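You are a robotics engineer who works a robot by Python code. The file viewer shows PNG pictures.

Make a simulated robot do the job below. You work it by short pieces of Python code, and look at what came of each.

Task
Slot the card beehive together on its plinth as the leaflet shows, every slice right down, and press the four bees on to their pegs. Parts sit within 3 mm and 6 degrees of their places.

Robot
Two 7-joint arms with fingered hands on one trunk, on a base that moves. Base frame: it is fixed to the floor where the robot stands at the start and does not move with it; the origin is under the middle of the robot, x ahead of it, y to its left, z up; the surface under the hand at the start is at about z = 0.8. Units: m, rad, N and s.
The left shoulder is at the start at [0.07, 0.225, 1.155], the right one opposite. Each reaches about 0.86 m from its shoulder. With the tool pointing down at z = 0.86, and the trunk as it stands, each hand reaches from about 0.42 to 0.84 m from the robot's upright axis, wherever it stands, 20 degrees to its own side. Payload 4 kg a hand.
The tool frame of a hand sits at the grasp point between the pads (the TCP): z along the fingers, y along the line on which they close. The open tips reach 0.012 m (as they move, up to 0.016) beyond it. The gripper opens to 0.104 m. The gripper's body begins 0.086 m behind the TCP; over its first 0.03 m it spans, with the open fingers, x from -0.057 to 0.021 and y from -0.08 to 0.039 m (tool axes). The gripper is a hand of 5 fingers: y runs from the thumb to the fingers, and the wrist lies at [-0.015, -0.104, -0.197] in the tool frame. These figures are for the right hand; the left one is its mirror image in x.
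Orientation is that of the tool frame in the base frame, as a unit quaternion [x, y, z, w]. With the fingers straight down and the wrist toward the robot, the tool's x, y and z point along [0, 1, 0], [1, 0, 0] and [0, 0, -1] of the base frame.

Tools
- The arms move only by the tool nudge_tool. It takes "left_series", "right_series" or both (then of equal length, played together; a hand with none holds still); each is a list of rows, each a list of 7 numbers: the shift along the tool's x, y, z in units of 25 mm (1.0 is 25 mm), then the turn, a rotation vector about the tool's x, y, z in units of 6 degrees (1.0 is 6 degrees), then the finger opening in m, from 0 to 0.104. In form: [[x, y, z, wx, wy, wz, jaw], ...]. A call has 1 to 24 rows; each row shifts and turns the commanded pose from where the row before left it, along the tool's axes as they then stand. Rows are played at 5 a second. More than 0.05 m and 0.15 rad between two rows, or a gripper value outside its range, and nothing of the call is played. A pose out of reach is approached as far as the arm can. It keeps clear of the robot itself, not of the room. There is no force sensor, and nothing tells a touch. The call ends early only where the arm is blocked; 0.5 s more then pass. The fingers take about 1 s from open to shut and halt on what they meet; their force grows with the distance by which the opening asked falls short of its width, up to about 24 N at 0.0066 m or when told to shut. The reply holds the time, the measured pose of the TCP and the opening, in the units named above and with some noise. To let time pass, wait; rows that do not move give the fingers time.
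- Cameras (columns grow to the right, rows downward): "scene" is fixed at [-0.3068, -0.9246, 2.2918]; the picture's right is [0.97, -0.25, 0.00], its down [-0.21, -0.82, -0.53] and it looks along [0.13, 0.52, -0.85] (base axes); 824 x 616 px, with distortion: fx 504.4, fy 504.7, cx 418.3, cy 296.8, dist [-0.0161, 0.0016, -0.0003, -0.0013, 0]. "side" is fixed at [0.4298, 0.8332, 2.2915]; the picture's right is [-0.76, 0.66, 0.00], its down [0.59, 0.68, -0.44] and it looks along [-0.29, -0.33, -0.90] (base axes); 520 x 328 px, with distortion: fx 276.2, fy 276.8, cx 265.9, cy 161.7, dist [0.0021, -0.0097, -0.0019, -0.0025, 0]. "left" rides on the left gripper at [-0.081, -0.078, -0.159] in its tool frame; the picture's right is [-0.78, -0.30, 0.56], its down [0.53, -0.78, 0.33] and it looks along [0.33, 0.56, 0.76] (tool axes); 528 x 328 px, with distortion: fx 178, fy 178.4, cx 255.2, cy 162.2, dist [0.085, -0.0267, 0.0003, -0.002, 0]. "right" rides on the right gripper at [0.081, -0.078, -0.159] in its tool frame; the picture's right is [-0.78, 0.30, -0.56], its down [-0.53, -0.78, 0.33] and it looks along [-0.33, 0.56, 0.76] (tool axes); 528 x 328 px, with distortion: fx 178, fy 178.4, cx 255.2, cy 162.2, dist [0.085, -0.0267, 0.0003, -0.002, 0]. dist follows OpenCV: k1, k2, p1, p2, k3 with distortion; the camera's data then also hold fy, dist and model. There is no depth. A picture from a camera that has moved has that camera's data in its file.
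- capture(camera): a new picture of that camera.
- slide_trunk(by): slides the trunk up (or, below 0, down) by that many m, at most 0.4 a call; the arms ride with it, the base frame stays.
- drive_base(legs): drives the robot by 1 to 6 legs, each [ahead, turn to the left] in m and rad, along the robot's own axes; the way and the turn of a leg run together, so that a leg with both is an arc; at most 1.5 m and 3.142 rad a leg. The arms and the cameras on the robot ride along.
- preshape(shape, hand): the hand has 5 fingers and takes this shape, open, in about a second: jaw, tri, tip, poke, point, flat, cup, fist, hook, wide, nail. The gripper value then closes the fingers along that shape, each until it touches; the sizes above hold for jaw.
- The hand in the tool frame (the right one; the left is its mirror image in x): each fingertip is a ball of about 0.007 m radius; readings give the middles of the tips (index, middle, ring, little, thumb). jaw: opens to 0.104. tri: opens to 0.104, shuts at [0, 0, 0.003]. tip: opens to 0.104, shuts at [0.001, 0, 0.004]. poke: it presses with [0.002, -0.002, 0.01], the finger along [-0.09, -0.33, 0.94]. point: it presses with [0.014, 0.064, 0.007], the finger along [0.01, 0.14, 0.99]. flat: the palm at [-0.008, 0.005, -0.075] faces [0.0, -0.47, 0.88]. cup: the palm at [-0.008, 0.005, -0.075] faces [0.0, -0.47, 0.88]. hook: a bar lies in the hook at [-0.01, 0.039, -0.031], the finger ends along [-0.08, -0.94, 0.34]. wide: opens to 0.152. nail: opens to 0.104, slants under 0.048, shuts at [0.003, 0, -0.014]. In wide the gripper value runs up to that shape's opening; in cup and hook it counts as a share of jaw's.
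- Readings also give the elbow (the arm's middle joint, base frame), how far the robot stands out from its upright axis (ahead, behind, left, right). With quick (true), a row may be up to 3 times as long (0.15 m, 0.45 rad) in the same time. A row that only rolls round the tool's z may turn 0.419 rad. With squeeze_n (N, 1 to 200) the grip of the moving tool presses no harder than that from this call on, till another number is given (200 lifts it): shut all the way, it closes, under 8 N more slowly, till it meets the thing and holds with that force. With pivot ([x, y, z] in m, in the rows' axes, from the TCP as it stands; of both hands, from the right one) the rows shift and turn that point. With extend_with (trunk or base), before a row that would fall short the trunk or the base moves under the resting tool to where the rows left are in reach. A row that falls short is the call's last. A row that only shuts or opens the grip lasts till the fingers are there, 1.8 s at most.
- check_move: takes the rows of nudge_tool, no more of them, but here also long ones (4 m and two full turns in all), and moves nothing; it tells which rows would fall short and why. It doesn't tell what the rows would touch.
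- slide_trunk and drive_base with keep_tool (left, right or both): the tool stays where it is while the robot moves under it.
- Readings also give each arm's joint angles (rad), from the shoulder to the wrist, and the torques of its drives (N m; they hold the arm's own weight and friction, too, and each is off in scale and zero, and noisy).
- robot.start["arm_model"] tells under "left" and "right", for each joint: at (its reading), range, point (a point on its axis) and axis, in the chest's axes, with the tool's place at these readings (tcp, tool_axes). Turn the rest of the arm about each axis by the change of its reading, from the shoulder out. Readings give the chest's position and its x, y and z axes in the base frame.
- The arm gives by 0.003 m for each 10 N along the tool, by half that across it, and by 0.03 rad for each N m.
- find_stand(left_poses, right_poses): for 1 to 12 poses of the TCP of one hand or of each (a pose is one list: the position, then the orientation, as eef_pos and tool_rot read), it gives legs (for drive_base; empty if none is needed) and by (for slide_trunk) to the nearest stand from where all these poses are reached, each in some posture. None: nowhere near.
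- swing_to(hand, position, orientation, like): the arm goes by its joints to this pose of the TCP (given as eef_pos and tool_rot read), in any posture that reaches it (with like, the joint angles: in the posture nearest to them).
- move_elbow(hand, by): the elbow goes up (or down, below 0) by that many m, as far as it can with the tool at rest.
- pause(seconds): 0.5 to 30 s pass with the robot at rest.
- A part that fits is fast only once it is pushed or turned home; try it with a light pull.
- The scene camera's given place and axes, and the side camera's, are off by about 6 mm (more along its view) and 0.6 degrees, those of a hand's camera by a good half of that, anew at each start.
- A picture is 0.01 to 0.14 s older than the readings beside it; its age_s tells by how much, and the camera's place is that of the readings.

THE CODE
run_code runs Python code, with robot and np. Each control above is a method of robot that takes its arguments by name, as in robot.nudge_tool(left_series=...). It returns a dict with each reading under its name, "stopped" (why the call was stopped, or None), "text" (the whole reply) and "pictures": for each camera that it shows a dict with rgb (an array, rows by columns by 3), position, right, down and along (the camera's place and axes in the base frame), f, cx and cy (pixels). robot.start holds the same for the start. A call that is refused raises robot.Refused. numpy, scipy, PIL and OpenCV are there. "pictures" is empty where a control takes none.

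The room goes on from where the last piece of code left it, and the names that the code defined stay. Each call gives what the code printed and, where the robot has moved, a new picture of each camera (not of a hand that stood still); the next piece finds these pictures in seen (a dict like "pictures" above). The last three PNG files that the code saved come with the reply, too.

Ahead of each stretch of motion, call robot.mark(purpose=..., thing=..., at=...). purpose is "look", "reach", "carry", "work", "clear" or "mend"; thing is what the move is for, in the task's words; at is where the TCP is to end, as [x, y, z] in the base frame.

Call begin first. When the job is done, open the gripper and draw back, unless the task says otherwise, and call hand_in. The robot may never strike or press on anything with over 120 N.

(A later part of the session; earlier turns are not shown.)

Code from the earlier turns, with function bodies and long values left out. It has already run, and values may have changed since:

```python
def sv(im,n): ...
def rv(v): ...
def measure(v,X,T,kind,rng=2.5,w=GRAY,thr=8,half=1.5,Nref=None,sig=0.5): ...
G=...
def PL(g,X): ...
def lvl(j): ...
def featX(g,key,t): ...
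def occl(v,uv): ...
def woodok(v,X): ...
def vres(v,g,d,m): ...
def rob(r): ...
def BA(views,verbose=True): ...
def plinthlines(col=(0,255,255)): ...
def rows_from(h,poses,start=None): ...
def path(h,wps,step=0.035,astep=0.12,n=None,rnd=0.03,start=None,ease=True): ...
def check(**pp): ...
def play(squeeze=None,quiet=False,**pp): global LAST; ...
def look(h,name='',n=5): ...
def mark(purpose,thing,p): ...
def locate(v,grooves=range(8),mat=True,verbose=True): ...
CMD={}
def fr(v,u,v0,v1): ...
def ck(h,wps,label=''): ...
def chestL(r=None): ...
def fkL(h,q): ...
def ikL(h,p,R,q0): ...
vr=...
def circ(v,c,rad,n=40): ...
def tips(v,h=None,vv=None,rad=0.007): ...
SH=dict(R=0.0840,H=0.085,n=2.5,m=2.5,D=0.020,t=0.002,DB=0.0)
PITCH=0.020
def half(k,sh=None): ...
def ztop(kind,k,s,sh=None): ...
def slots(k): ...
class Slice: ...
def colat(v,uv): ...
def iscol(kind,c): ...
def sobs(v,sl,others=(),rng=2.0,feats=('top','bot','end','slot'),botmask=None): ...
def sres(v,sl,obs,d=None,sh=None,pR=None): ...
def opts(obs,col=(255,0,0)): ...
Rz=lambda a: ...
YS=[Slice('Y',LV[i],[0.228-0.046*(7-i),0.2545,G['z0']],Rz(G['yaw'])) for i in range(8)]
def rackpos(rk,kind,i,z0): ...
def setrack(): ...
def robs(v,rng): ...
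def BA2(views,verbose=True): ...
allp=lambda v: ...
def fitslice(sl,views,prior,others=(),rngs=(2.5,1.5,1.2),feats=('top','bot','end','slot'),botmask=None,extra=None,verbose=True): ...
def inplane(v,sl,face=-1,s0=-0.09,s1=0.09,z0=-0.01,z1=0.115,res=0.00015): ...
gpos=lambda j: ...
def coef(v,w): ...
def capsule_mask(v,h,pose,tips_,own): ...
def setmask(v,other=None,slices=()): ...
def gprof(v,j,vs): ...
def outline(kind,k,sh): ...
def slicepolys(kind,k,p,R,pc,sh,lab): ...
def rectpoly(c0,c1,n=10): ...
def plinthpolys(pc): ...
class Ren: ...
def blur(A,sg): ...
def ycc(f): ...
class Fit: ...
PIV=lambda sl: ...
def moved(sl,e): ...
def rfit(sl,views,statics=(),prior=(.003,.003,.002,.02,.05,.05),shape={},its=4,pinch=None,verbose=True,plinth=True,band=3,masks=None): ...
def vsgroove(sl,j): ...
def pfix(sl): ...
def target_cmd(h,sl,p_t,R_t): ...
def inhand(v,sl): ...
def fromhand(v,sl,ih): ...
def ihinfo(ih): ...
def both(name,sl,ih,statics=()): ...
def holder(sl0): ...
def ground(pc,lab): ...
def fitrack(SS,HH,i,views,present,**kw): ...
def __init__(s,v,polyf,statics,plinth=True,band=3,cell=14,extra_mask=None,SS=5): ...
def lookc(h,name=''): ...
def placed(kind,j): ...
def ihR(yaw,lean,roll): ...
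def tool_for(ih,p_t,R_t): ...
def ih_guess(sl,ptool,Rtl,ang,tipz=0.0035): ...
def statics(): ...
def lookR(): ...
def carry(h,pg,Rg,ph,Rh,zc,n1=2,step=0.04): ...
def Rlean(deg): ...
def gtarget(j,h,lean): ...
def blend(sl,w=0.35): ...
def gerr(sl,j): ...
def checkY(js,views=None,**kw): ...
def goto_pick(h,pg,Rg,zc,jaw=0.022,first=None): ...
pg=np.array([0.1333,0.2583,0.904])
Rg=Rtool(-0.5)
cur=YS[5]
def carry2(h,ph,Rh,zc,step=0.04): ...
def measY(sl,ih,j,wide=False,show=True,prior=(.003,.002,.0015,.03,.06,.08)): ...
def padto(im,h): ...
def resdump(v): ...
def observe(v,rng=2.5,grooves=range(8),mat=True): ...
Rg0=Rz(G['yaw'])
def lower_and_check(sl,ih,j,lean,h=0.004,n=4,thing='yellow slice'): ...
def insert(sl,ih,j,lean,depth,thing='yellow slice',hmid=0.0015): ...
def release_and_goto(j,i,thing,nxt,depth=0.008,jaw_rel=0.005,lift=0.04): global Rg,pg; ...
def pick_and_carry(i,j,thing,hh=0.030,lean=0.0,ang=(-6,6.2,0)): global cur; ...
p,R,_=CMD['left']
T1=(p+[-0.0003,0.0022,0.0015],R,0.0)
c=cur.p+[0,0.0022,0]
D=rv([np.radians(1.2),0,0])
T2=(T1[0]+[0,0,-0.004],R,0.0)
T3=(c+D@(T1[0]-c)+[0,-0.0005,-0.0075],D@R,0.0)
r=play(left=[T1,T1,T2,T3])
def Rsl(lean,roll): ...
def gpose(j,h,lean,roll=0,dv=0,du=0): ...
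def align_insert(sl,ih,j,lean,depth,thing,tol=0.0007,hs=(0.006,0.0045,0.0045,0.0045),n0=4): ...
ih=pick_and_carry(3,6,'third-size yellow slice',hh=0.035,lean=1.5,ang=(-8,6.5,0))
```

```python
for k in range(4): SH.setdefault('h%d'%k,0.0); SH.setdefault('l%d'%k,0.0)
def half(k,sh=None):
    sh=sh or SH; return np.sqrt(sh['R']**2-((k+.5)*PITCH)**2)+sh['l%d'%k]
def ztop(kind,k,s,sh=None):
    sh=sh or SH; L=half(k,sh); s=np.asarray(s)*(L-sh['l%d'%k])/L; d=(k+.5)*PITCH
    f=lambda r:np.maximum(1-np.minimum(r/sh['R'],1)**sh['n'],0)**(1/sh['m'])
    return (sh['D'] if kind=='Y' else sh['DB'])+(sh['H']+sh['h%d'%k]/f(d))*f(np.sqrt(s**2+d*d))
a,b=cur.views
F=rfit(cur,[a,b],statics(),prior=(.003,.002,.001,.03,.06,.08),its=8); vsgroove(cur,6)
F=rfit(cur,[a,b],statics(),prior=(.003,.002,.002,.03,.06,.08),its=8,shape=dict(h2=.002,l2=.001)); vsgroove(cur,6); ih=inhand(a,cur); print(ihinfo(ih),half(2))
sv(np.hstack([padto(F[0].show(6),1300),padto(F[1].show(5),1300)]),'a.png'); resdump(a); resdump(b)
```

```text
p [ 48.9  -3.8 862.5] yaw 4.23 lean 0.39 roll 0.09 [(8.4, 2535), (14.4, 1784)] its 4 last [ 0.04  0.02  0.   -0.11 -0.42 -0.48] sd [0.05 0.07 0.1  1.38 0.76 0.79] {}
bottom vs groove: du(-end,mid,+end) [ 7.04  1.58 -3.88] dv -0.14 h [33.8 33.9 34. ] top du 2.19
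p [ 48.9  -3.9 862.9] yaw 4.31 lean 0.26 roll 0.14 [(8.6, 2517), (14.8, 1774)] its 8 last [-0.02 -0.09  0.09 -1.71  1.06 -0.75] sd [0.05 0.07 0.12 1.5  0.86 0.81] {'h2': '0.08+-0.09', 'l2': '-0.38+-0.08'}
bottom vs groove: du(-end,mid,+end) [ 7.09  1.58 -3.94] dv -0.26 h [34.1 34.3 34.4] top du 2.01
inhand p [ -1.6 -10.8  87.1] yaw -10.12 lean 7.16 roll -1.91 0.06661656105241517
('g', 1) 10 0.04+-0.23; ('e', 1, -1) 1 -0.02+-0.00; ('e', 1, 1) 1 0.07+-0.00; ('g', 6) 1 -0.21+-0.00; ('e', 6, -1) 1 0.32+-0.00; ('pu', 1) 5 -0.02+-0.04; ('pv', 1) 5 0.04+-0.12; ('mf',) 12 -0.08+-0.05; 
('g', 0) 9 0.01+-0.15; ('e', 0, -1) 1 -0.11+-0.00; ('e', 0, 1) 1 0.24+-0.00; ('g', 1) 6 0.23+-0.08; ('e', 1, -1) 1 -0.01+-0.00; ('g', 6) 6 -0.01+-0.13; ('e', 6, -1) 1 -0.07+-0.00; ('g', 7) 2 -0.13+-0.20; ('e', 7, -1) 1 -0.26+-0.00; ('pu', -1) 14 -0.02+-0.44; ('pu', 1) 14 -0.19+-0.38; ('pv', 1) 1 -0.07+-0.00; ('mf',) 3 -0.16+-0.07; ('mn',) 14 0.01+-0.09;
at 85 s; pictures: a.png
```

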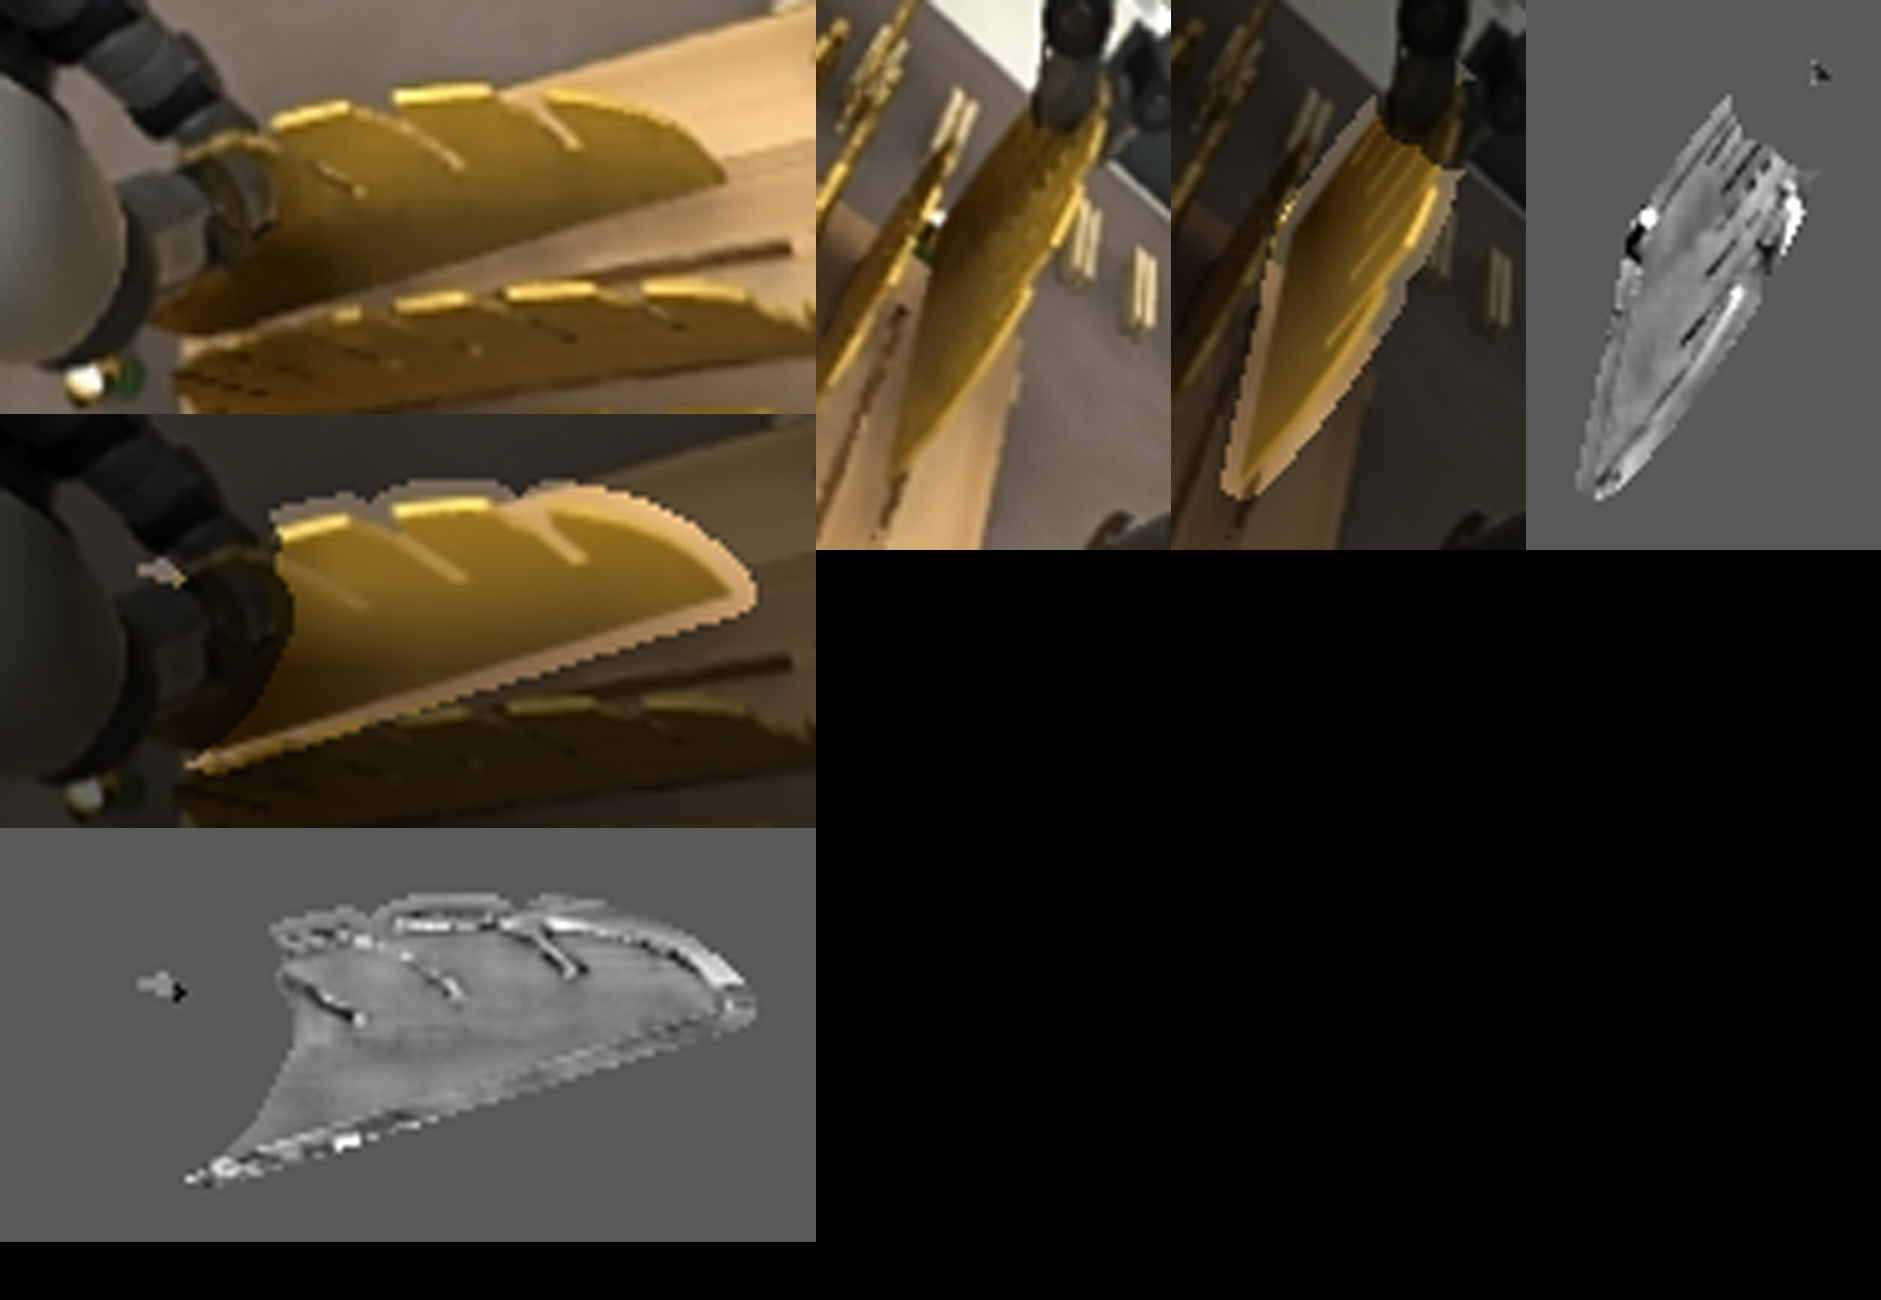

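```python
for v in(b,vr):
  for o in v.obs:
    if o[0][0] in('pu',):
        rr=np.sum((v.P(featX(G,o[0],o[1]))-o[2])*o[3],1); print(o[0],np.round(rr,2))
sv(b.draw([(featX(G,(k,s),np.linspace(-1,1,20)*G['a']),(0,255,255)) for k in('pu','pv') for s in(-1,1)],(35,25,265,200),6,[(o[2],(255,0,0)) for o in b.obs]),'a.png')
```

```text
('pu', -1) [ 0.25  0.27  0.37  0.25  0.15  0.09  0.04  0.08 -0.03  0.08  0.14  0.19 -1.15 -0.96]
('pu', 1) [-0.01 -0.07 -0.11 -0.09 -0.13 -0.1  -0.13 -0.01 -0.1  -0.05  0.11  0.21 -1.07 -1.13]
('pu', -1) [ 0.09  0.19  0.2   0.15  0.18  0.07  0.14  0.03  0.03  0.06  0.04  0.16 -1.03 -1.14]
('pu', 1) [-0.09 -0.05 -0.08 -0.05 -0.11 -0.08 -0.1  -0.09 -0.02  0.02  0.1   0.21 -1.   -1.11]
at 85 s; pictures: a.png
```

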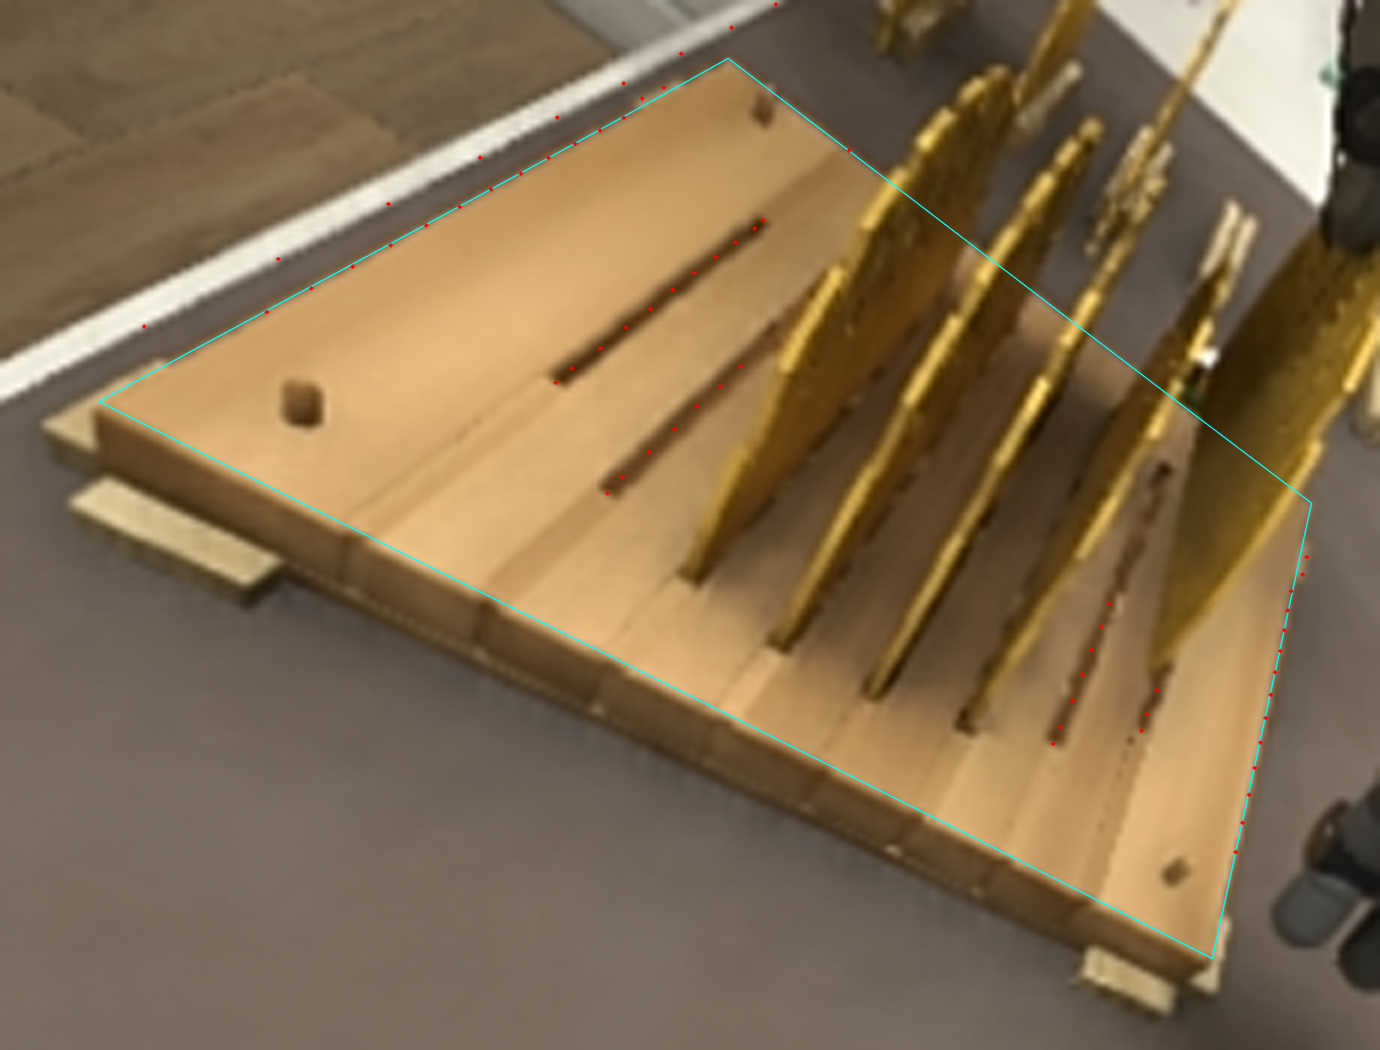

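```python
_observe=observe
def observe(v,rng=2.5,grooves=range(8),mat=True):
    _observe(v,rng,grooves,mat); v.obs=[o for o in v.obs if o[0][0] not in('pu','pv')]
    for ax,k in enumerate(('pu','pv')):
        for s in(-1,1):
            t=np.linspace(-.095,.095,24); X=featX(G,(k,s),t); N=np.zeros(3); N[ax]=s; T=np.zeros(3); T[1-ax]=1
            ok,m,n,val=measure(v,X,T,'down',rng,Nref=N,thr=15)
            sw=np.sum((v.P(X-[0,0,.02])-v.P(X))*n,1); co=colat(v,m+1.8*n); c2=colat(v,m+3*n); ci=colat(v,m-2*n)
            ok&=(sw<0.6)&~occl(v,m)&woodok(v,X-N*.006)&(co[:,0]<0.75*ci[:,0])&(c2[:,0]<0.75*ci[:,0])&(c2[:,2]>0.7*c2[:,0])
            if ok.any(): v.obs.append(((k,s),t[ok],m[ok],n[ok],0.45))
for v in(a,b): locate(v); resdump(v)
F=rfit(cur,[a,b],statics(),prior=(.003,.002,.001,.03,.06,.08),its=6); vsgroove(cur,6); ih=inhand(a,cur)
ih,ok=align_insert(cur,ih,6,1.5,0.005,'third-size yellow slice'); print(ok)
```

```text
locate  left 56 rms 0.46 [ 0.37 -0.28 -0.35 -0.07  0.07 -0.27]
('g', 1) 10 0.03+-0.24; ('e', 1, -1) 1 0.03+-0.00; ('e', 1, 1) 1 0.03+-0.00; ('g', 6) 1 -0.19+-0.00; ('e', 6, -1) 1 0.32+-0.00; ('mf',) 12 -0.10+-0.05; ('pu', 1) 8 0.03+-0.13; ('pv', -1) 16 0.00+-0.22; ('pv', 1) 6 0.01+-0.13; 
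locate  right 93 rms 0.73 [ 0.08  0.7  -0.1  -0.    0.62 -0.39]
('g', 0) 9 0.02+-0.15; ('e', 0, -1) 1 -0.12+-0.00; ('e', 0, 1) 1 0.25+-0.00; ('g', 1) 6 0.24+-0.08; ('e', 1, -1) 1 -0.01+-0.00; ('g', 6) 6 -0.01+-0.13; ('e', 6, -1) 1 -0.07+-0.00; ('g', 7) 2 -0.12+-0.20; ('e', 7, -1) 1 -0.27+-0.00; ('mf',) 3 -0.16+-0.07; ('mn',) 14 0.01+-0.10; ('pu', -1) 24 -0.03+-0.48; ('pu', 1) 19 -0.15+-0.34; ('pv', 1) 5 -0.05+-0.19; 
p [ 49.   -3.8 862.7] yaw 4.32 lean 0.27 roll 0.15 [(8.4, 2519), (14.6, 1777)] its 4 last [-0.   -0.03  0.01  0.31 -0.37 -0.06] sd [0.05 0.06 0.1  1.2  0.77 0.81] {}
bottom vs groove: du(-end,mid,+end) [ 7.17  1.64 -3.89] dv -0.08 h [33.9 34.1 34.2] top du 2.08
t 86.6 stopped None
left [ 0.0493 -0.0055  0.9235] yaw 9.20 tilt -6.11 roll 2.68 gap 0.0 q [ 1.75  0.07 -1.92  1.56 -2.14  1.38 -1.36] tq [17.0, 0.86, 5.75, -0.74, -0.96, 0.05, -0.04]
   err mm [ 0.4 -1.2  0.2] deg [-0.1   0.22 -0.12]
locate  left 50 rms 0.58 [ 0.2   0.07 -0.47  0.24 -0.21 -0.83]
locate  right 89 rms 0.75 [ 0.02  0.78 -0.09  0.03  0.71 -0.49]
pred bottom vs groove: du(-end,mid,+end) [-0.03  0.04  0.11] dv 0.92 h [4.3 6.5 8.6] top du 2.56
p [ 48.2  -2.5 835.6] yaw 0.00 lean 0.90 roll 2.13 [(15.9, 2161), (16.8, 1258)] its 8 last [-0.    0.   -0.21 -3.66  2.23 -0.08] sd [0.06 0.05 0.11 1.52 1.24 0.95] {}
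bottom vs groove: du(-end,mid,+end) [1.34 0.86 0.39] dv 1.14 h [4.5 7.  9.4] top du 2.31
inhand p [-1.3 -9.8 86.9] yaw -9.58 lean 6.49 roll -1.58
   resid du [0.71 0.46 0.2 ] dv 0.05
t 87.1 stopped None
left [ 0.0496 -0.0037  0.9205] yaw 9.37 tilt -6.12 roll 2.67 gap 0.0 q [ 1.75  0.07 -1.93  1.56 -2.15  1.37 -1.35] tq [16.27, 0.86, 5.7, -0.55, -1.01, -0.12, -0.04]
   err mm [ 0.6  0.2 -0.6] deg [ 0.2  -0.11  0.29]
locate  left 52 rms 0.61 [ 0.28  0.35  0.33  0.58 -0.4  -0.94]
locate  right 88 rms 0.65 [-0.04  0.74 -0.03 -0.13  0.74 -0.75]
pred bottom vs groove: du(-end,mid,+end) [1.23 0.87 0.52] dv 2.22 h [2.1 4.5 6.8] top du 2.62
p [ 48.9  -1.4 832.7] yaw 0.01 lean 0.69 roll 1.94 [(17.2, 2147), (16.5, 1240)] its 8 last [ 0.05 -0.02 -0.29 -2.81  1.   -0.4 ] sd [0.05 0.06 0.11 1.4  1.35 0.96] {}
bottom vs groove: du(-end,mid,+end) [2.01 1.51 1.01] dv 2.29 h [1.8 4.1 6.4] top du 2.61
inhand p [-1.4 -9.6 87.5] yaw -9.64 lean 6.36 roll -1.79
   resid du [1.62 1.18 0.73] dv 1.26
t 87.7 stopped None
left [ 0.0493 -0.0035  0.9203] yaw 8.93 tilt -5.11 roll 2.15 gap 0.0 q [ 1.75  0.08 -1.92  1.56 -2.14  1.36 -1.37] tq [15.79, 0.69, 6.55, -0.16, -0.83, -0.18, -0.12]
   err mm [ 0.5  1.3 -1. ] deg [-0.2   0.15  0.21]
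locate  left 52 rms 0.61 [ 0.34 -0.41 -0.42  0.09 -0.48 -1.14]
locate  right 89 rms 0.67 [-0.06  0.78 -0.   -0.17  0.74 -0.95]
pred bottom vs groove: du(-end,mid,+end) [0.01 0.17 0.32] dv 0.59 h [2.8 4.3 5.7] top du 2.90
p [ 47.6  -3.2 833.2] yaw -0.47 lean 1.53 roll 1.26 [(16.6, 2127), (17.7, 1243)] its 8 last [-0.1  -0.04  0.07 -0.2   0.84  1.21] sd [0.06 0.06 0.12 1.43 1.27 0.93] {}
bottom vs groove: du(-end,mid,+end) [0.23 0.3  0.37] dv 0.45 h [3.1 4.6 6. ] top du 2.71
inhand p [-1.6 -9.7 87. ] yaw -9.62 lean 6.32 roll -1.75
   resid du [0.06 0.17 0.27] dv -0.50
t 88.9 stopped None
left [ 0.0488 -0.0049  0.9132] yaw 9.04 tilt -5.27 roll 1.59 gap 0.0 q [ 1.73  0.08 -1.93  1.57 -2.16  1.35 -1.35] tq [15.34, 2.53, 5.15, 0.38, -0.72, 0.03, -0.1]
   err mm [ 0.6 -0.6  1.3] deg [0.01 0.03 0.2 ]
[[-0.0019  0.0044  0.0044]
 [ 0.0007 -0.0074  0.0032]]
locate  left 53 rms 0.65 [ 0.25  0.32 -0.33  0.49 -0.27 -1.27]
locate  right 91 rms 0.71 [-0.08  0.76 -0.   -0.19  0.78 -0.61]
pred bottom vs groove: du(-end,mid,+end) [-1.07 -0.98 -0.89] dv -1.35 h [-5.1 -4.2 -3.3] top du 1.33
p [ 45.7  -4.7 822.8] yaw -0.59 lean 2.28 roll 0.65 [(19.0, 1892), (15.0, 1146)] its 8 last [ 0.    0.   -0.12 -1.45  0.73  0.31] sd [0.06 0.06 0.13 1.58 1.29 1.06] {}
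bottom vs groove: du(-end,mid,+end) [-1.81 -1.61 -1.41] dv -1.09 h [-6.5 -5.8 -5. ] top du 1.98
inhand p [ -1.2 -10.5  88.7] yaw -9.78 lean 7.21 roll -1.88
True
at 89 s; pictures: scene, left, side, a.png
```

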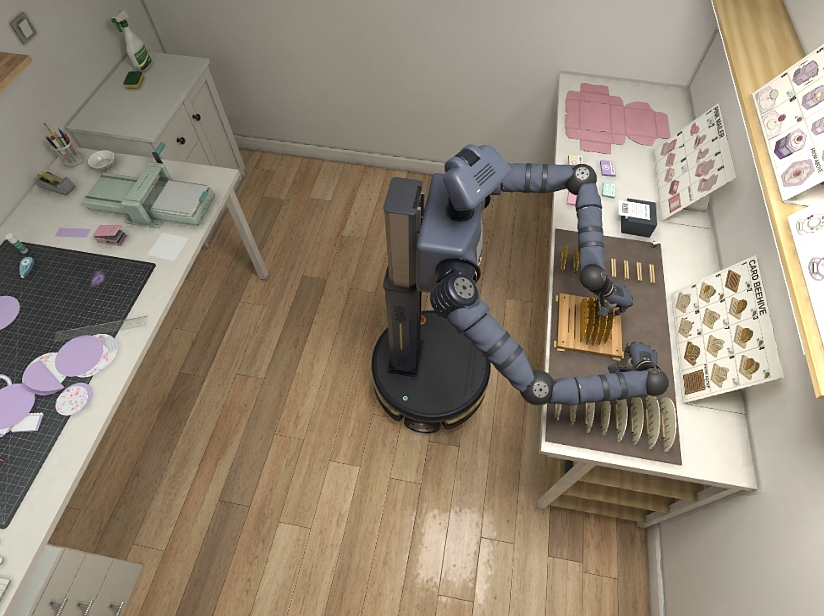

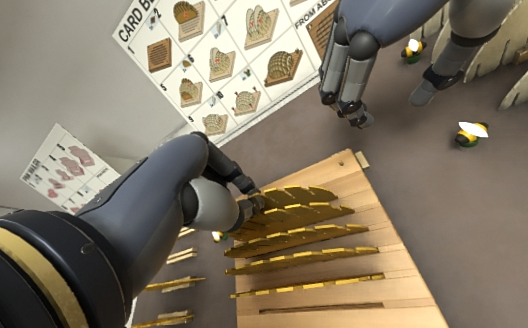

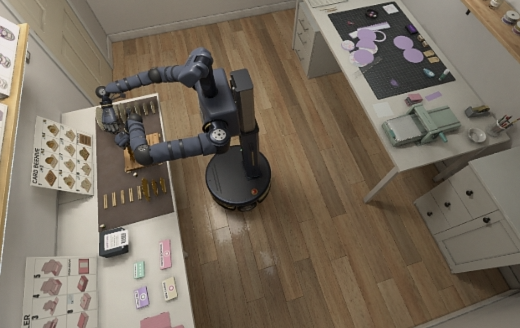

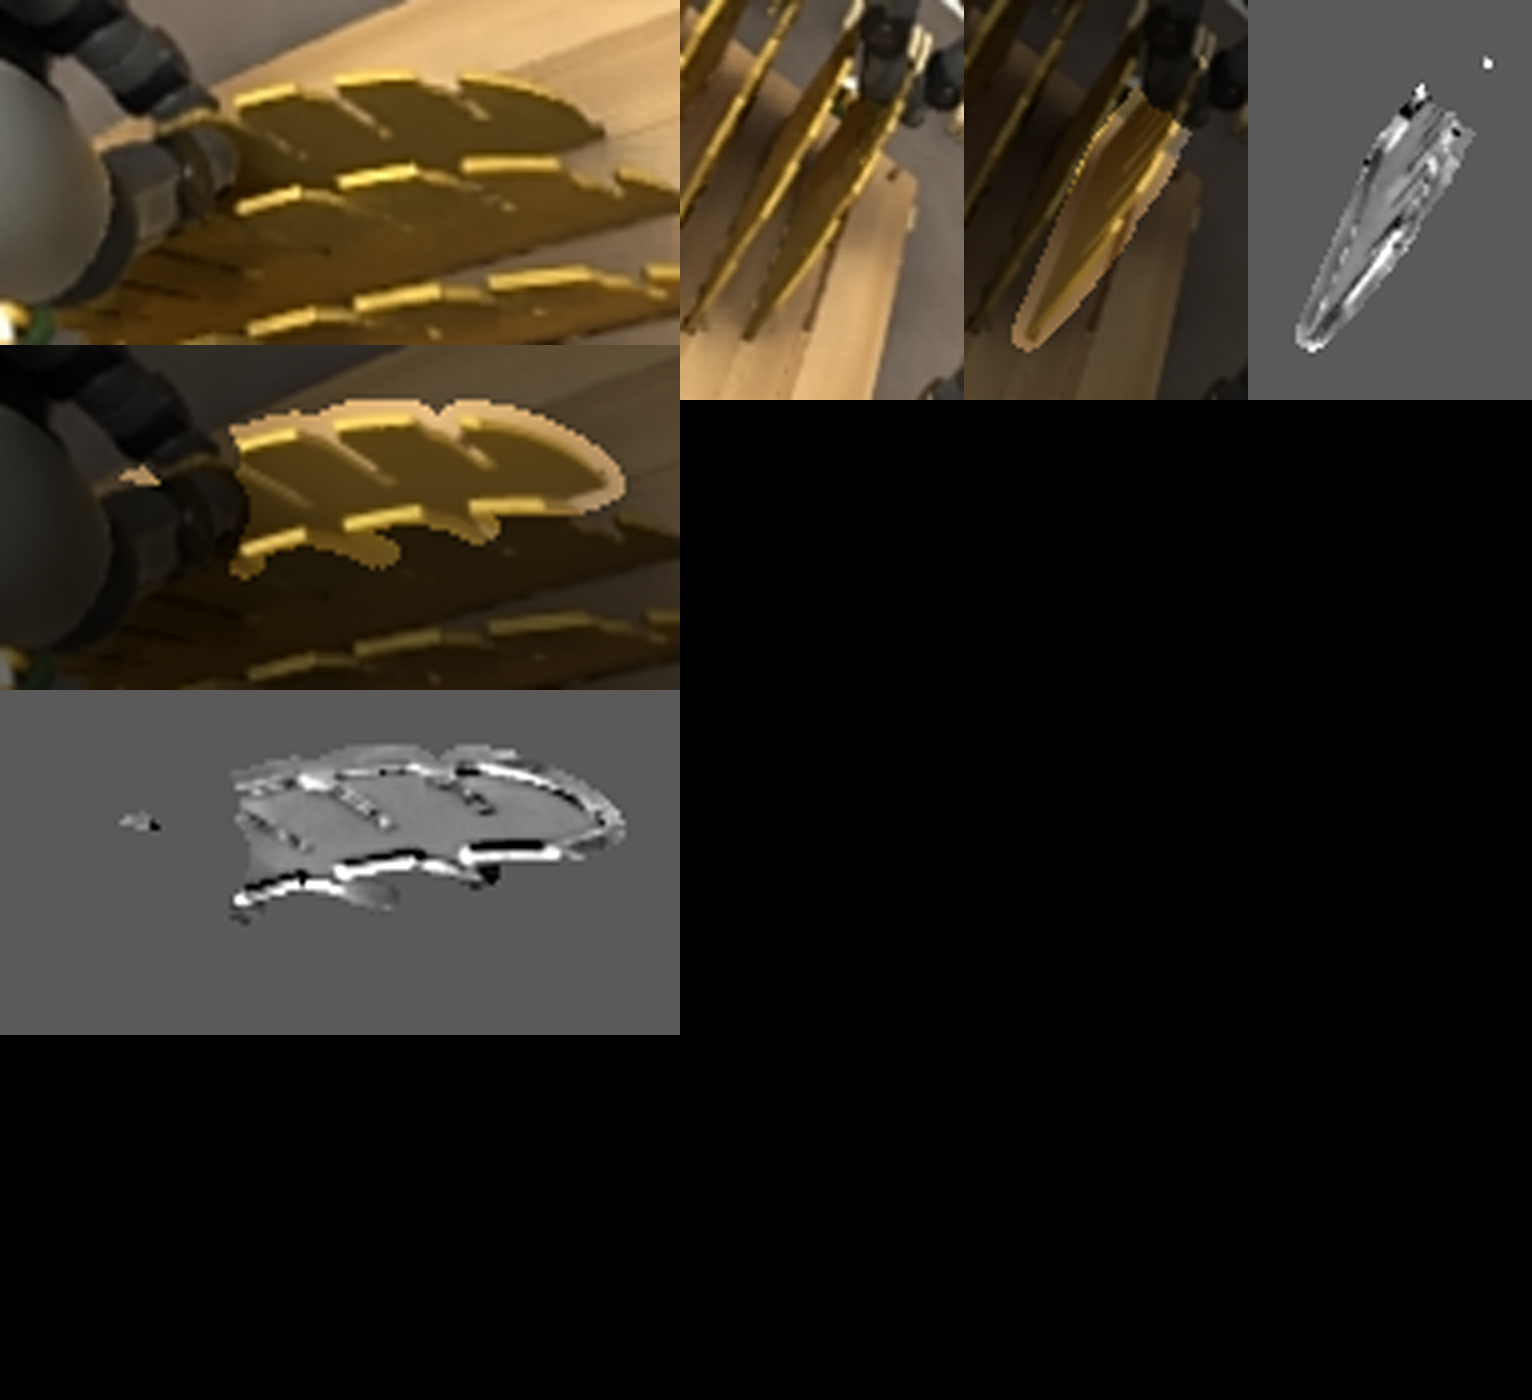

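```python
_observe2=observe
def observe(v,rng=2.5,grooves=range(8),mat=True):
    _observe2(v,rng,grooves,mat); out=[]; a=G['a']; pc=v.cam()[0]
    for o in v.obs:
        if o[0][0] in('pu','pv'):
            ax=0 if o[0][0]=='pu' else 1; X=featX(G,o[0],o[1]); lam=(G['zt']-0.014-pc[2])/(X[:,2]-pc[2]); Q=pc+(X-pc)*lam[:,None]-[G['cu'],G['cv'],0]
            k=~((abs(Q[:,1-ax])>0.074)&(abs(Q[:,1-ax])<0.112)&(abs(Q[:,ax])<a+0.012))
            if k.any(): out.append((o[0],o[1][k],o[2][k],o[3][k],o[4]))
        else: out.append(o)
    v.obs=out
release_and_goto(6,2,'third-size yellow slice','third-size yellow slice, twin',depth=0.007)
```

```text
t 93.9 stopped None
left [-0.0023  0.2586  0.8959] yaw -0.24 tilt 0.19 roll 0.12 gap 0.0222 q [ 1.8   0.95 -2.06  2.06 -2.26  1.02 -1.77] tq [12.48, -1.56, 6.89, 1.28, -0.76, -0.39, 0.03]
   err mm [-0.1  0.4  0.5] deg [0.13 0.19 0.26]
tool [-0.0022  0.2584  0.8956]
p [ -2.1 256.6 808.8] yaw -0.91 lean -0.62 roll -0.26 [(18.6, 2317)] its 7 last [ 0.01 -0.04  0.05 -0.57 -1.53 -0.18] sd [0.11 0.08 0.18 1.38 2.   1.19] {}
   top [-0.0031  0.2571  0.8991]
p [-48.2 257.2 809.3] yaw -0.69 lean -1.00 roll 0.06 [(13.2, 1365)] its 8 last [ 0.02  0.04 -0.05 -0.34  0.13 -0.1 ] sd [0.04 0.08 0.17 1.39 1.17 0.92] {}
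   top [-0.0494  0.2571  0.8795]
locate  right 83 rms 0.43 [-0.06  0.65  0.06  0.13  0.71 -0.64]
p [ 46.5  -5.2 815.3] yaw -0.69 lean 1.79 roll 0.84 [(18.8, 1244)] its 7 last [ 0.11 -0.07  0.1   0.22 -2.88 -0.7 ] sd [0.07 0.15 0.16 2.27 2.1  1.07] {}
bottom vs groove: du(-end,mid,+end) [-1.11 -0.79 -0.47] dv -1.54 h [-14.3 -13.4 -12.4] top du 2.03
at 94 s; pictures: scene, left, side, a.png
```

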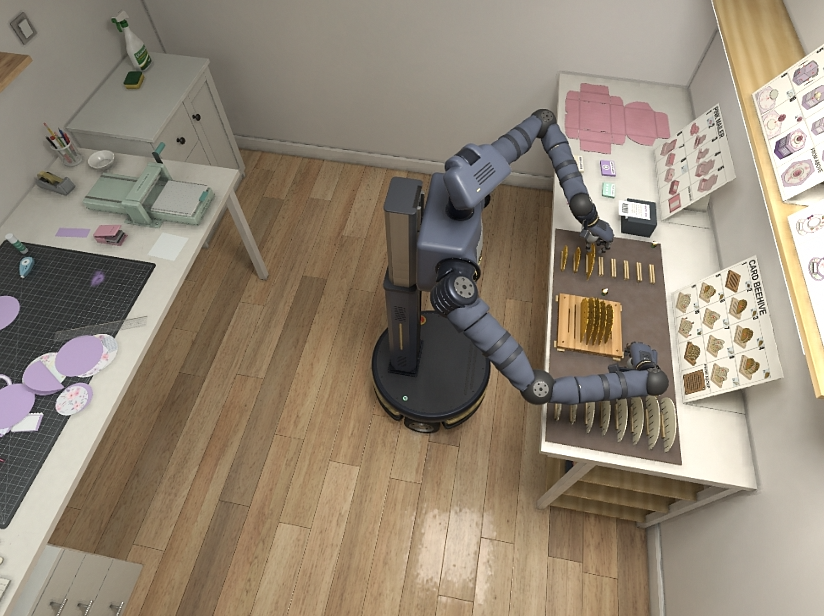

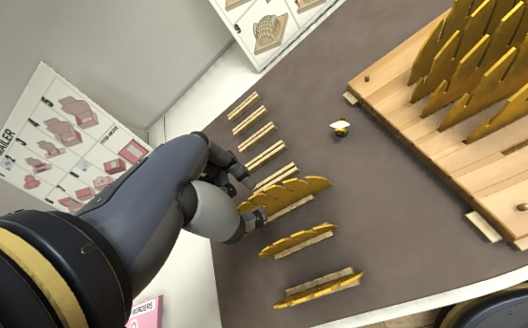

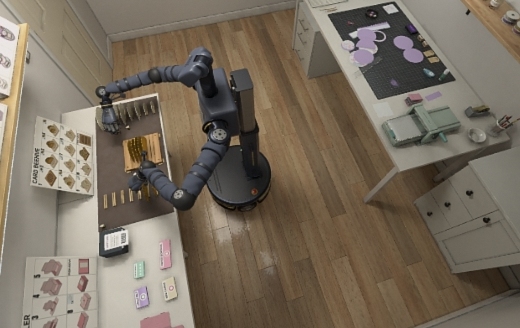

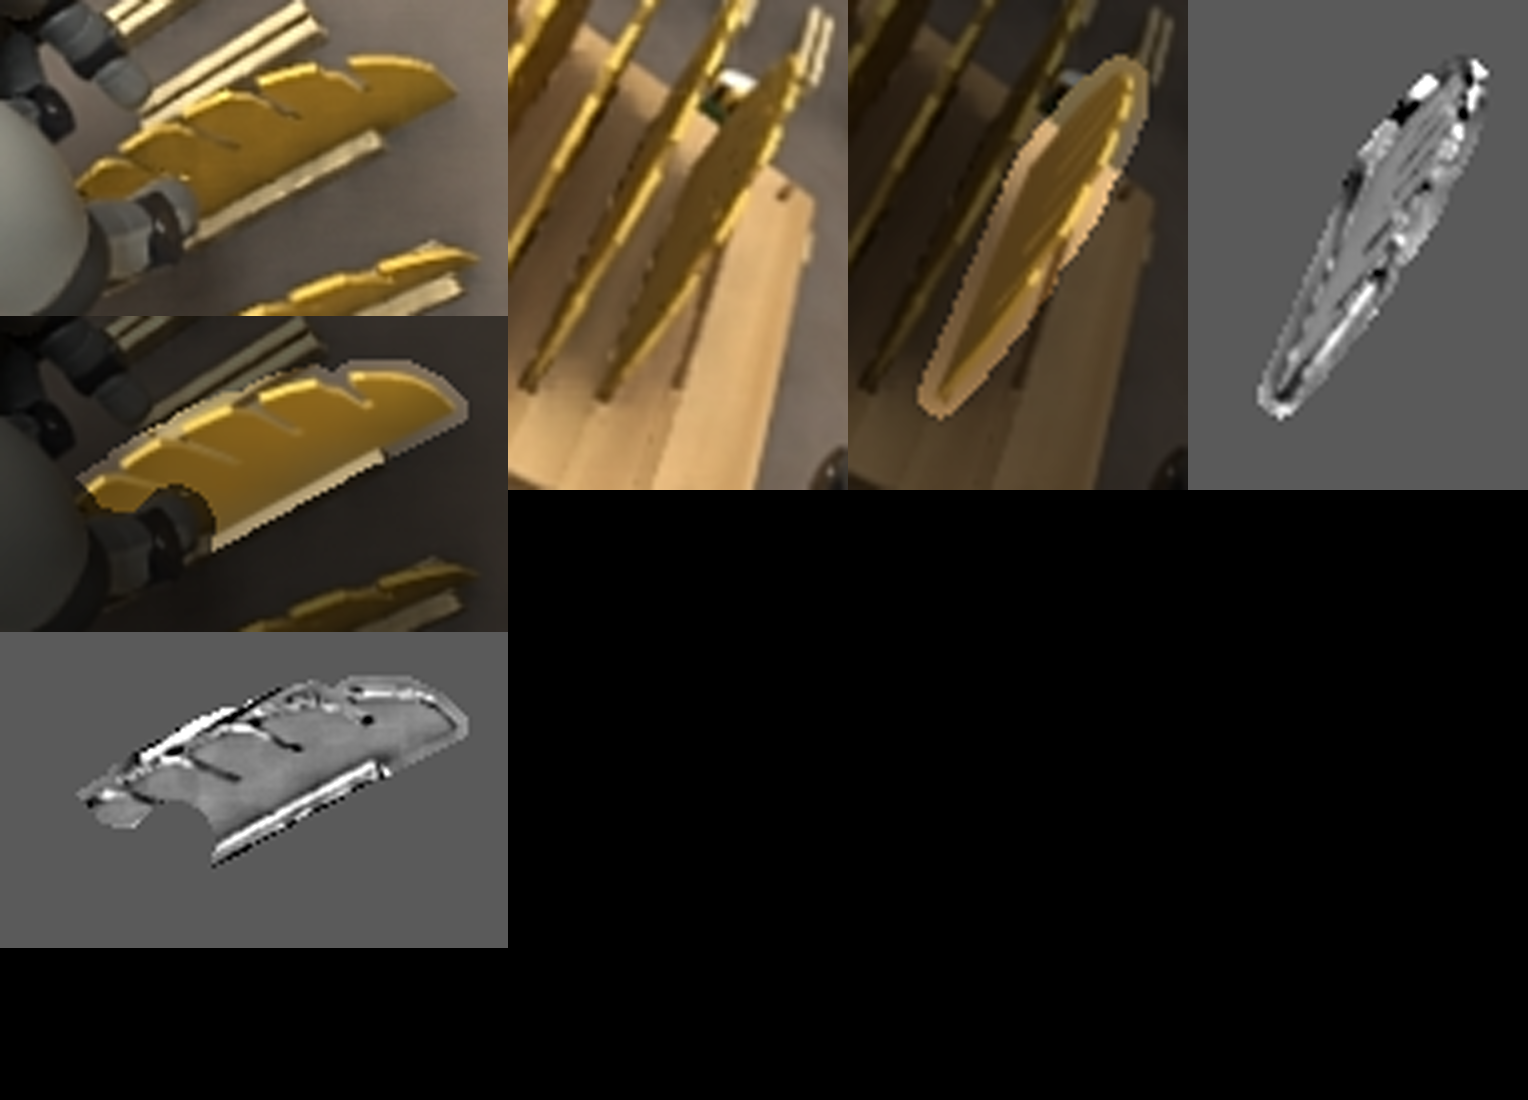

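```python
def measY(sl,ih,j,wide=False,show=True,prior=(.003,.002,.0012,.03,.06,.08)):
    a=look('left'); b=lookR(); fromhand(a,sl,ih)
    for v in(a,b): setmask(v,slices=[sl]+statics()); locate(v)
    fromhand(a,sl,ih); print('pred',end=' '); vsgroove(sl,j); sl.pred=ref=(sl.p.copy(),sl.R.copy())
    if wide:
        rfit(sl,[a,b],statics(),prior=prior,its=0,coarse=4,xbs=(3,2),ref=ref,verbose=False)
        rfit(sl,[a,b],statics(),prior=prior,its=4,coarse=4,xbs=(1.4,0.9),ref=ref,verbose=False)
        for v in(a,b): setmask(v,slices=[sl]+statics()); locate(v,verbose=False)
    F=rfit(sl,[a,b],statics(),prior=prior,its=7,coarse=0,ref=ref); vsgroove(sl,j); ih=inhand(a,sl); print(ihinfo(ih))
    if show: sv(np.hstack([padto(F[0].show(5),1100),padto(F[1].show(4),1100)]),'a.png')
    sl.views=(a,b); return ih
def pick_and_carry(i,j,thing,hh=0.030,lean=0.0,ang=(-10,7,0)):
    global cur
    r=play(left=[(pg,Rg,0.0)],quiet=True); tp_=np.array(r['left_fingertips']); print(tp_[[0,4]])
    assert tp_[0,1]-tp_[4,1]>0.009
    cur=YS[i]; ih=ih_guess(cur,pg,Rg,ang); ih=(ih[0]+[0,-0.001,0],ih[1]); ph,Rh=tool_for(ih,gpos(j)+[0,0,hh],Rlean(lean))
    mark('carry',thing,ph)
    r=play(left=carry('left',pg,Rg,ph,Rh,pg[2]+0.122)); print(np.array(r['left_fingertips'])[[0,4]])
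    return measY(cur,ih,j,wide=True)
ih=pick_and_carry(2,1,'third-size yellow slice, twin',hh=0.03,lean=-0.5)
```

```text
[[-0.0022  0.0039  0.0045]
 [ 0.     -0.0095  0.0032]]
t 99.0 stopped None
left [-0.0532 -0.0029  0.9459] yaw 9.76 tilt -7.45 roll -1.44 gap 0.0001 q [ 1.88  0.1  -1.93  1.96 -2.12  1.5  -1.01] tq [14.56, 2.32, 5.46, 0.32, -0.97, 0.19, -0.01]
   err mm [-0.3 -1.4  0.5] deg [-0.12 -0.09  0.11]
[[-0.0052  0.0025  0.0039]
 [-0.0019 -0.0079  0.0015]]
locate  left 65 rms 0.46 [ 0.89 -0.42  0.22 -0.34 -0.1   0.11]
locate  right 58 rms 0.59 [-0.07  0.64  0.04  0.01  0.7  -0.91]
pred bottom vs groove: du(-end,mid,+end) [0.32 0.17 0.01] dv -1.93 h [30.5 30.5 30.4] top du -0.72
p [-53.5 -10.5 858.2] yaw -8.59 lean -0.23 roll -2.93 [(9.7, 2309), (8.4, 3996)] its 4 last [ 0.01 -0.02  0.02  0.28 -0.23 -0.05] sd [0.04 0.03 0.05 1.05 0.65 0.71] {}
bottom vs groove: du(-end,mid,+end) [-10.16  -0.72   8.73] dv -7.56 h [33.  29.6 26.2] top du -0.42
inhand p [ -4.8 -13.2  86.8] yaw -18.36 lean 7.26 roll -3.99
at 99 s; pictures: scene, left, side, a.png
```

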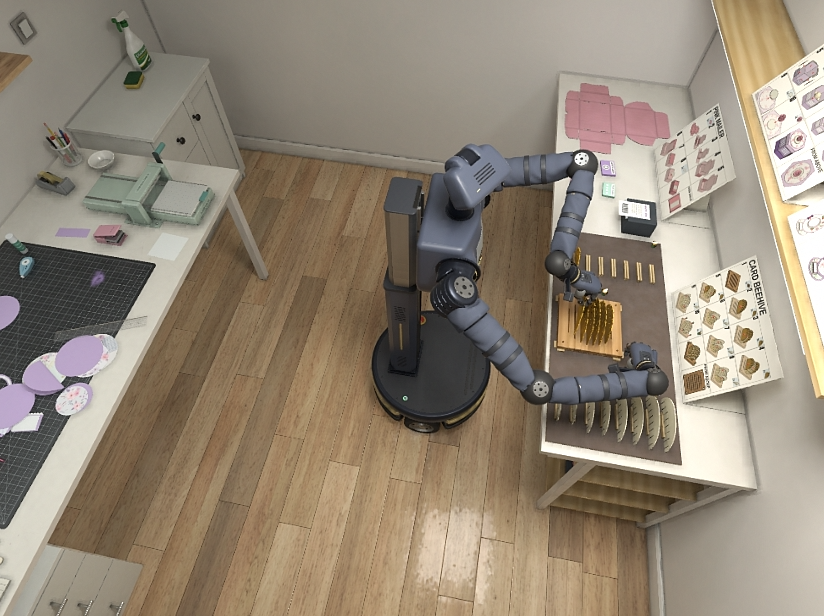

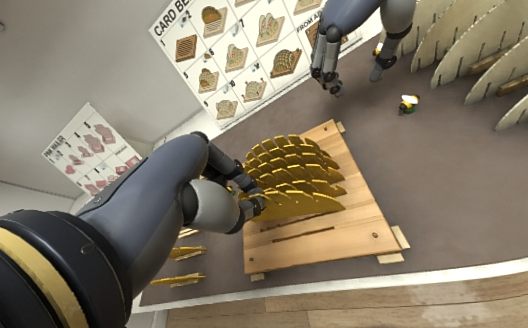

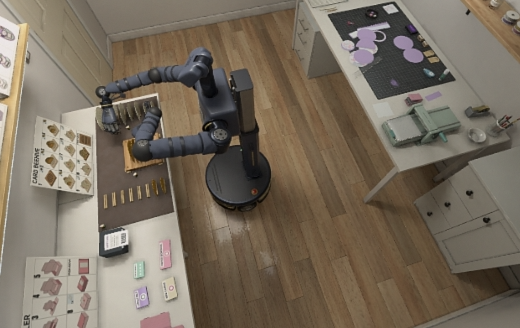

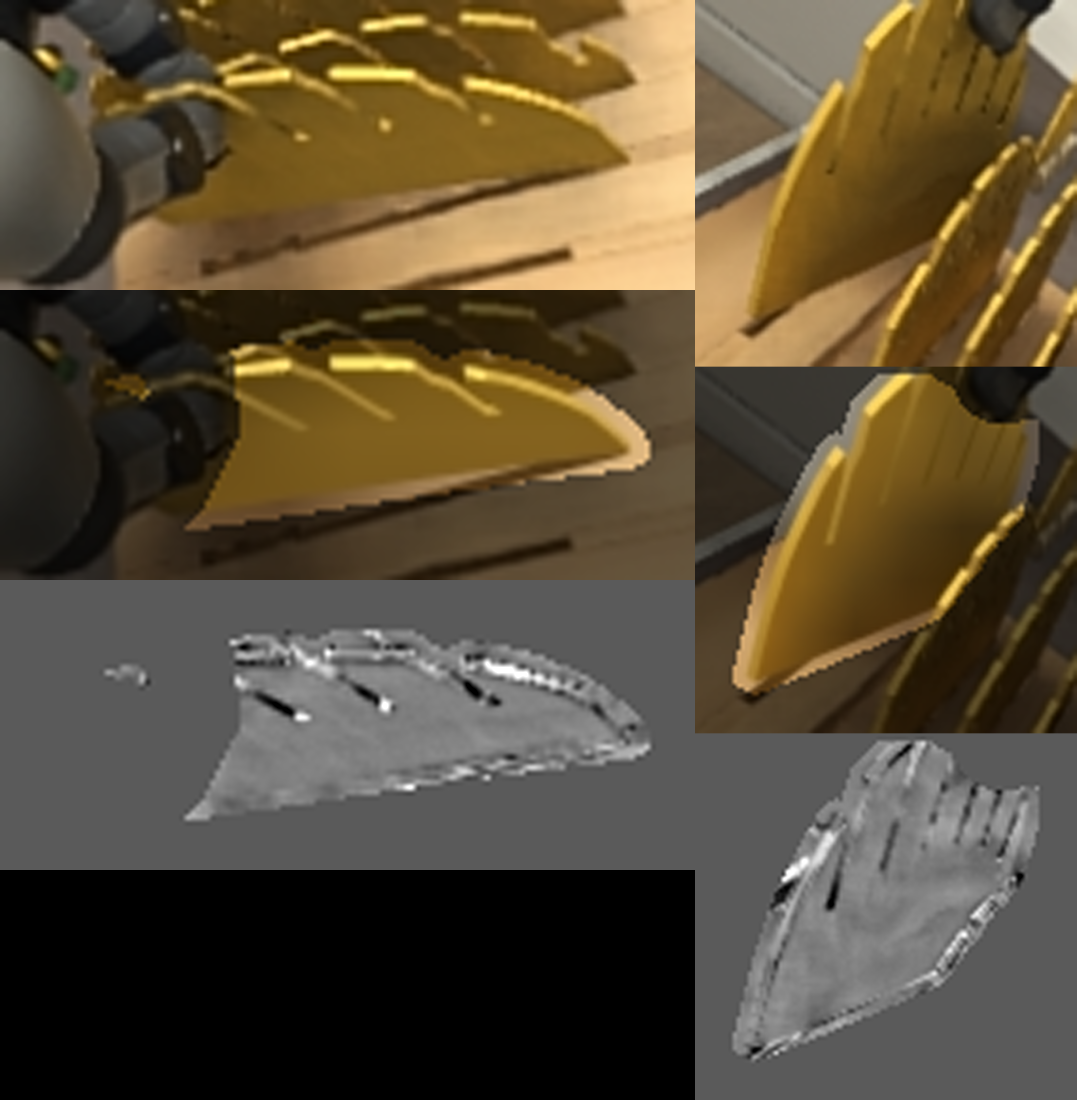

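```python
ih,ok=align_insert(cur,ih,1,-0.5,0.005,'third-size yellow slice, twin',tol=0.0008); print(ok)
```

```text
t 100.3 stopped None
left [-0.0542 -0.0004  0.923 ] yaw 17.35 tilt -8.77 roll 2.95 gap 0.0001 q [ 1.84 -0.01 -1.97  1.86 -2.06  1.62 -0.93] tq [14.29, 2.88, 5.36, 1.11, -0.88, 0.16, -0.06]
   err mm [-0.4 -0.4  0.8] deg [-0.2   0.26  0.14]
locate  left 48 rms 0.42 [ 0.12 -0.5   0.32  0.12  0.25  0.33]
locate  right 57 rms 0.39 [-0.16  0.64  0.08  0.23  0.29 -0.73]
pred bottom vs groove: du(-end,mid,+end) [-1.05 -1.04 -1.04] dv 1.19 h [4.7 6.6 8.4] top du -1.28
p [-53.   -2.9 835.7] yaw 0.48 lean -0.60 roll 1.25 [(9.1, 2343), (11.4, 2269)] its 7 last [-0.01 -0.01 -0.03 -1.18  0.05  0.3 ] sd [0.04 0.04 0.06 1.21 0.79 0.75] {}
bottom vs groove: du(-end,mid,+end) [ 0.8  -0.29 -1.37] dv 0.02 h [5.6 7.1 8.5] top du -1.20
inhand p [ -6.1 -12.7  86.3] yaw -17.38 lean 6.90 roll -4.21
   resid du [ 0.09 -0.56 -1.21] dv -0.51
t 100.8 stopped None
left [-0.0526 -0.0012  0.9205] yaw 16.64 tilt -9.29 roll 3.45 gap 0.0001 q [ 1.83 -0.02 -1.98  1.86 -2.07  1.62 -0.94] tq [14.86, 2.07, 5.37, -0.17, -0.84, 0.34, -0.11]
   err mm [ 0.8 -1.2  0.6] deg [ 0.09 -0.02  0.06]
locate  left 47 rms 0.36 [ 0.33 -0.31  0.02  0.38  0.68  0.41]
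locate  right 54 rms 0.39 [-0.17  0.56  0.03  0.28  0.13 -0.58]
pred bottom vs groove: du(-end,mid,+end) [1.36 1.36 1.36] dv 1.54 h [2.3 4.6 6.9] top du 0.07
p [-51.3  -2.2 833.5] yaw 0.01 lean -0.83 roll 1.64 [(9.5, 2384), (11.6, 2166)] its 7 last [-0.06  0.08  0.19  3.74 -0.07  0.96] sd [0.05 0.04 0.07 1.31 0.82 0.87] {}
bottom vs groove: du(-end,mid,+end) [1.95 1.39 0.84] dv 0.69 h [3.  4.9 6.8] top du 0.11
inhand p [ -6.4 -13.1  86.1] yaw -17.28 lean 7.08 roll -4.40
   resid du [1.74 1.4  1.07] dv 0.03
t 101.5 stopped None
left [-0.0533  0.0002  0.9206] yaw 16.73 tilt -8.89 roll 3.50 gap 0.0001 q [ 1.83 -0.01 -1.97  1.86 -2.07  1.61 -0.94] tq [14.27, 2.09, 4.94, 0.18, -0.88, 0.14, -0.05]
   err mm [1.  0.2 1. ] deg [0.07 0.06 0.41]
locate  left 46 rms 0.47 [ 0.34 -0.7  -0.09 -0.05  0.64  0.08]
locate  right 55 rms 0.40 [-0.22  0.5   0.02  0.28  0.22 -0.55]
pred bottom vs groove: du(-end,mid,+end) [ 0.08 -0.27 -0.62] dv 1.59 h [2.3 4.3 6.4] top du -0.81
p [-53.1  -1.  833.2] yaw 0.56 lean -0.30 roll 2.04 [(9.5, 2382), (11.2, 2147)] its 5 last [ 0.03  0.03  0.02 -0.   -0.48 -0.02] sd [0.05 0.05 0.07 1.34 0.97 0.89] {}
bottom vs groove: du(-end,mid,+end) [ 0.76 -0.42 -1.6 ] dv 1.93 h [2.2 4.6 7. ] top du -0.84
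inhand p [ -5.6 -13.   86. ] yaw -16.77 lean 7.20 roll -3.90
   resid du [ 0.51 -0.34 -1.18] dv 0.79
t 102.0 stopped None
left [-0.0553 -0.001   0.9209] yaw 15.79 tilt -8.82 roll 3.00 gap 0.0001 q [ 1.83 -0.   -1.98  1.87 -2.08  1.6  -0.94] tq [14.42, 1.73, 5.66, 0.18, -0.77, 0.32, 0.01]
   err mm [-1.  -0.6  1.3] deg [-0.22  0.17  0.12]
locate  left 46 rms 0.44 [ 1.08  0.07 -0.09  0.63  0.84 -0.67]
locate  right 54 rms 0.39 [-0.18  0.58  0.05  0.34  0.19 -0.52]
pred bottom vs groove: du(-end,mid,+end) [-1.44 -1.09 -0.73] dv 0.13 h [2.7 4.3 6. ] top du -1.68
p [-54.   -2.4 832.7] yaw -0.20 lean -0.25 roll 1.58 [(9.7, 2399), (10.2, 2318)] its 7 last [-0.06 -0.05 -0.14 -1.97  0.16  1.13] sd [0.05 0.04 0.06 1.18 0.86 0.81] {}
bottom vs groove: du(-end,mid,+end) [-0.98 -1.27 -1.55] dv 0.45 h [2.2 4.1 5.9] top du -1.65
inhand p [ -5.5 -13.1  86.4] yaw -16.51 lean 7.32 roll -3.79
   resid du [-1.14 -1.17 -1.2 ] dv -0.68
False
at 102 s; pictures: scene, left, side, a.png
```

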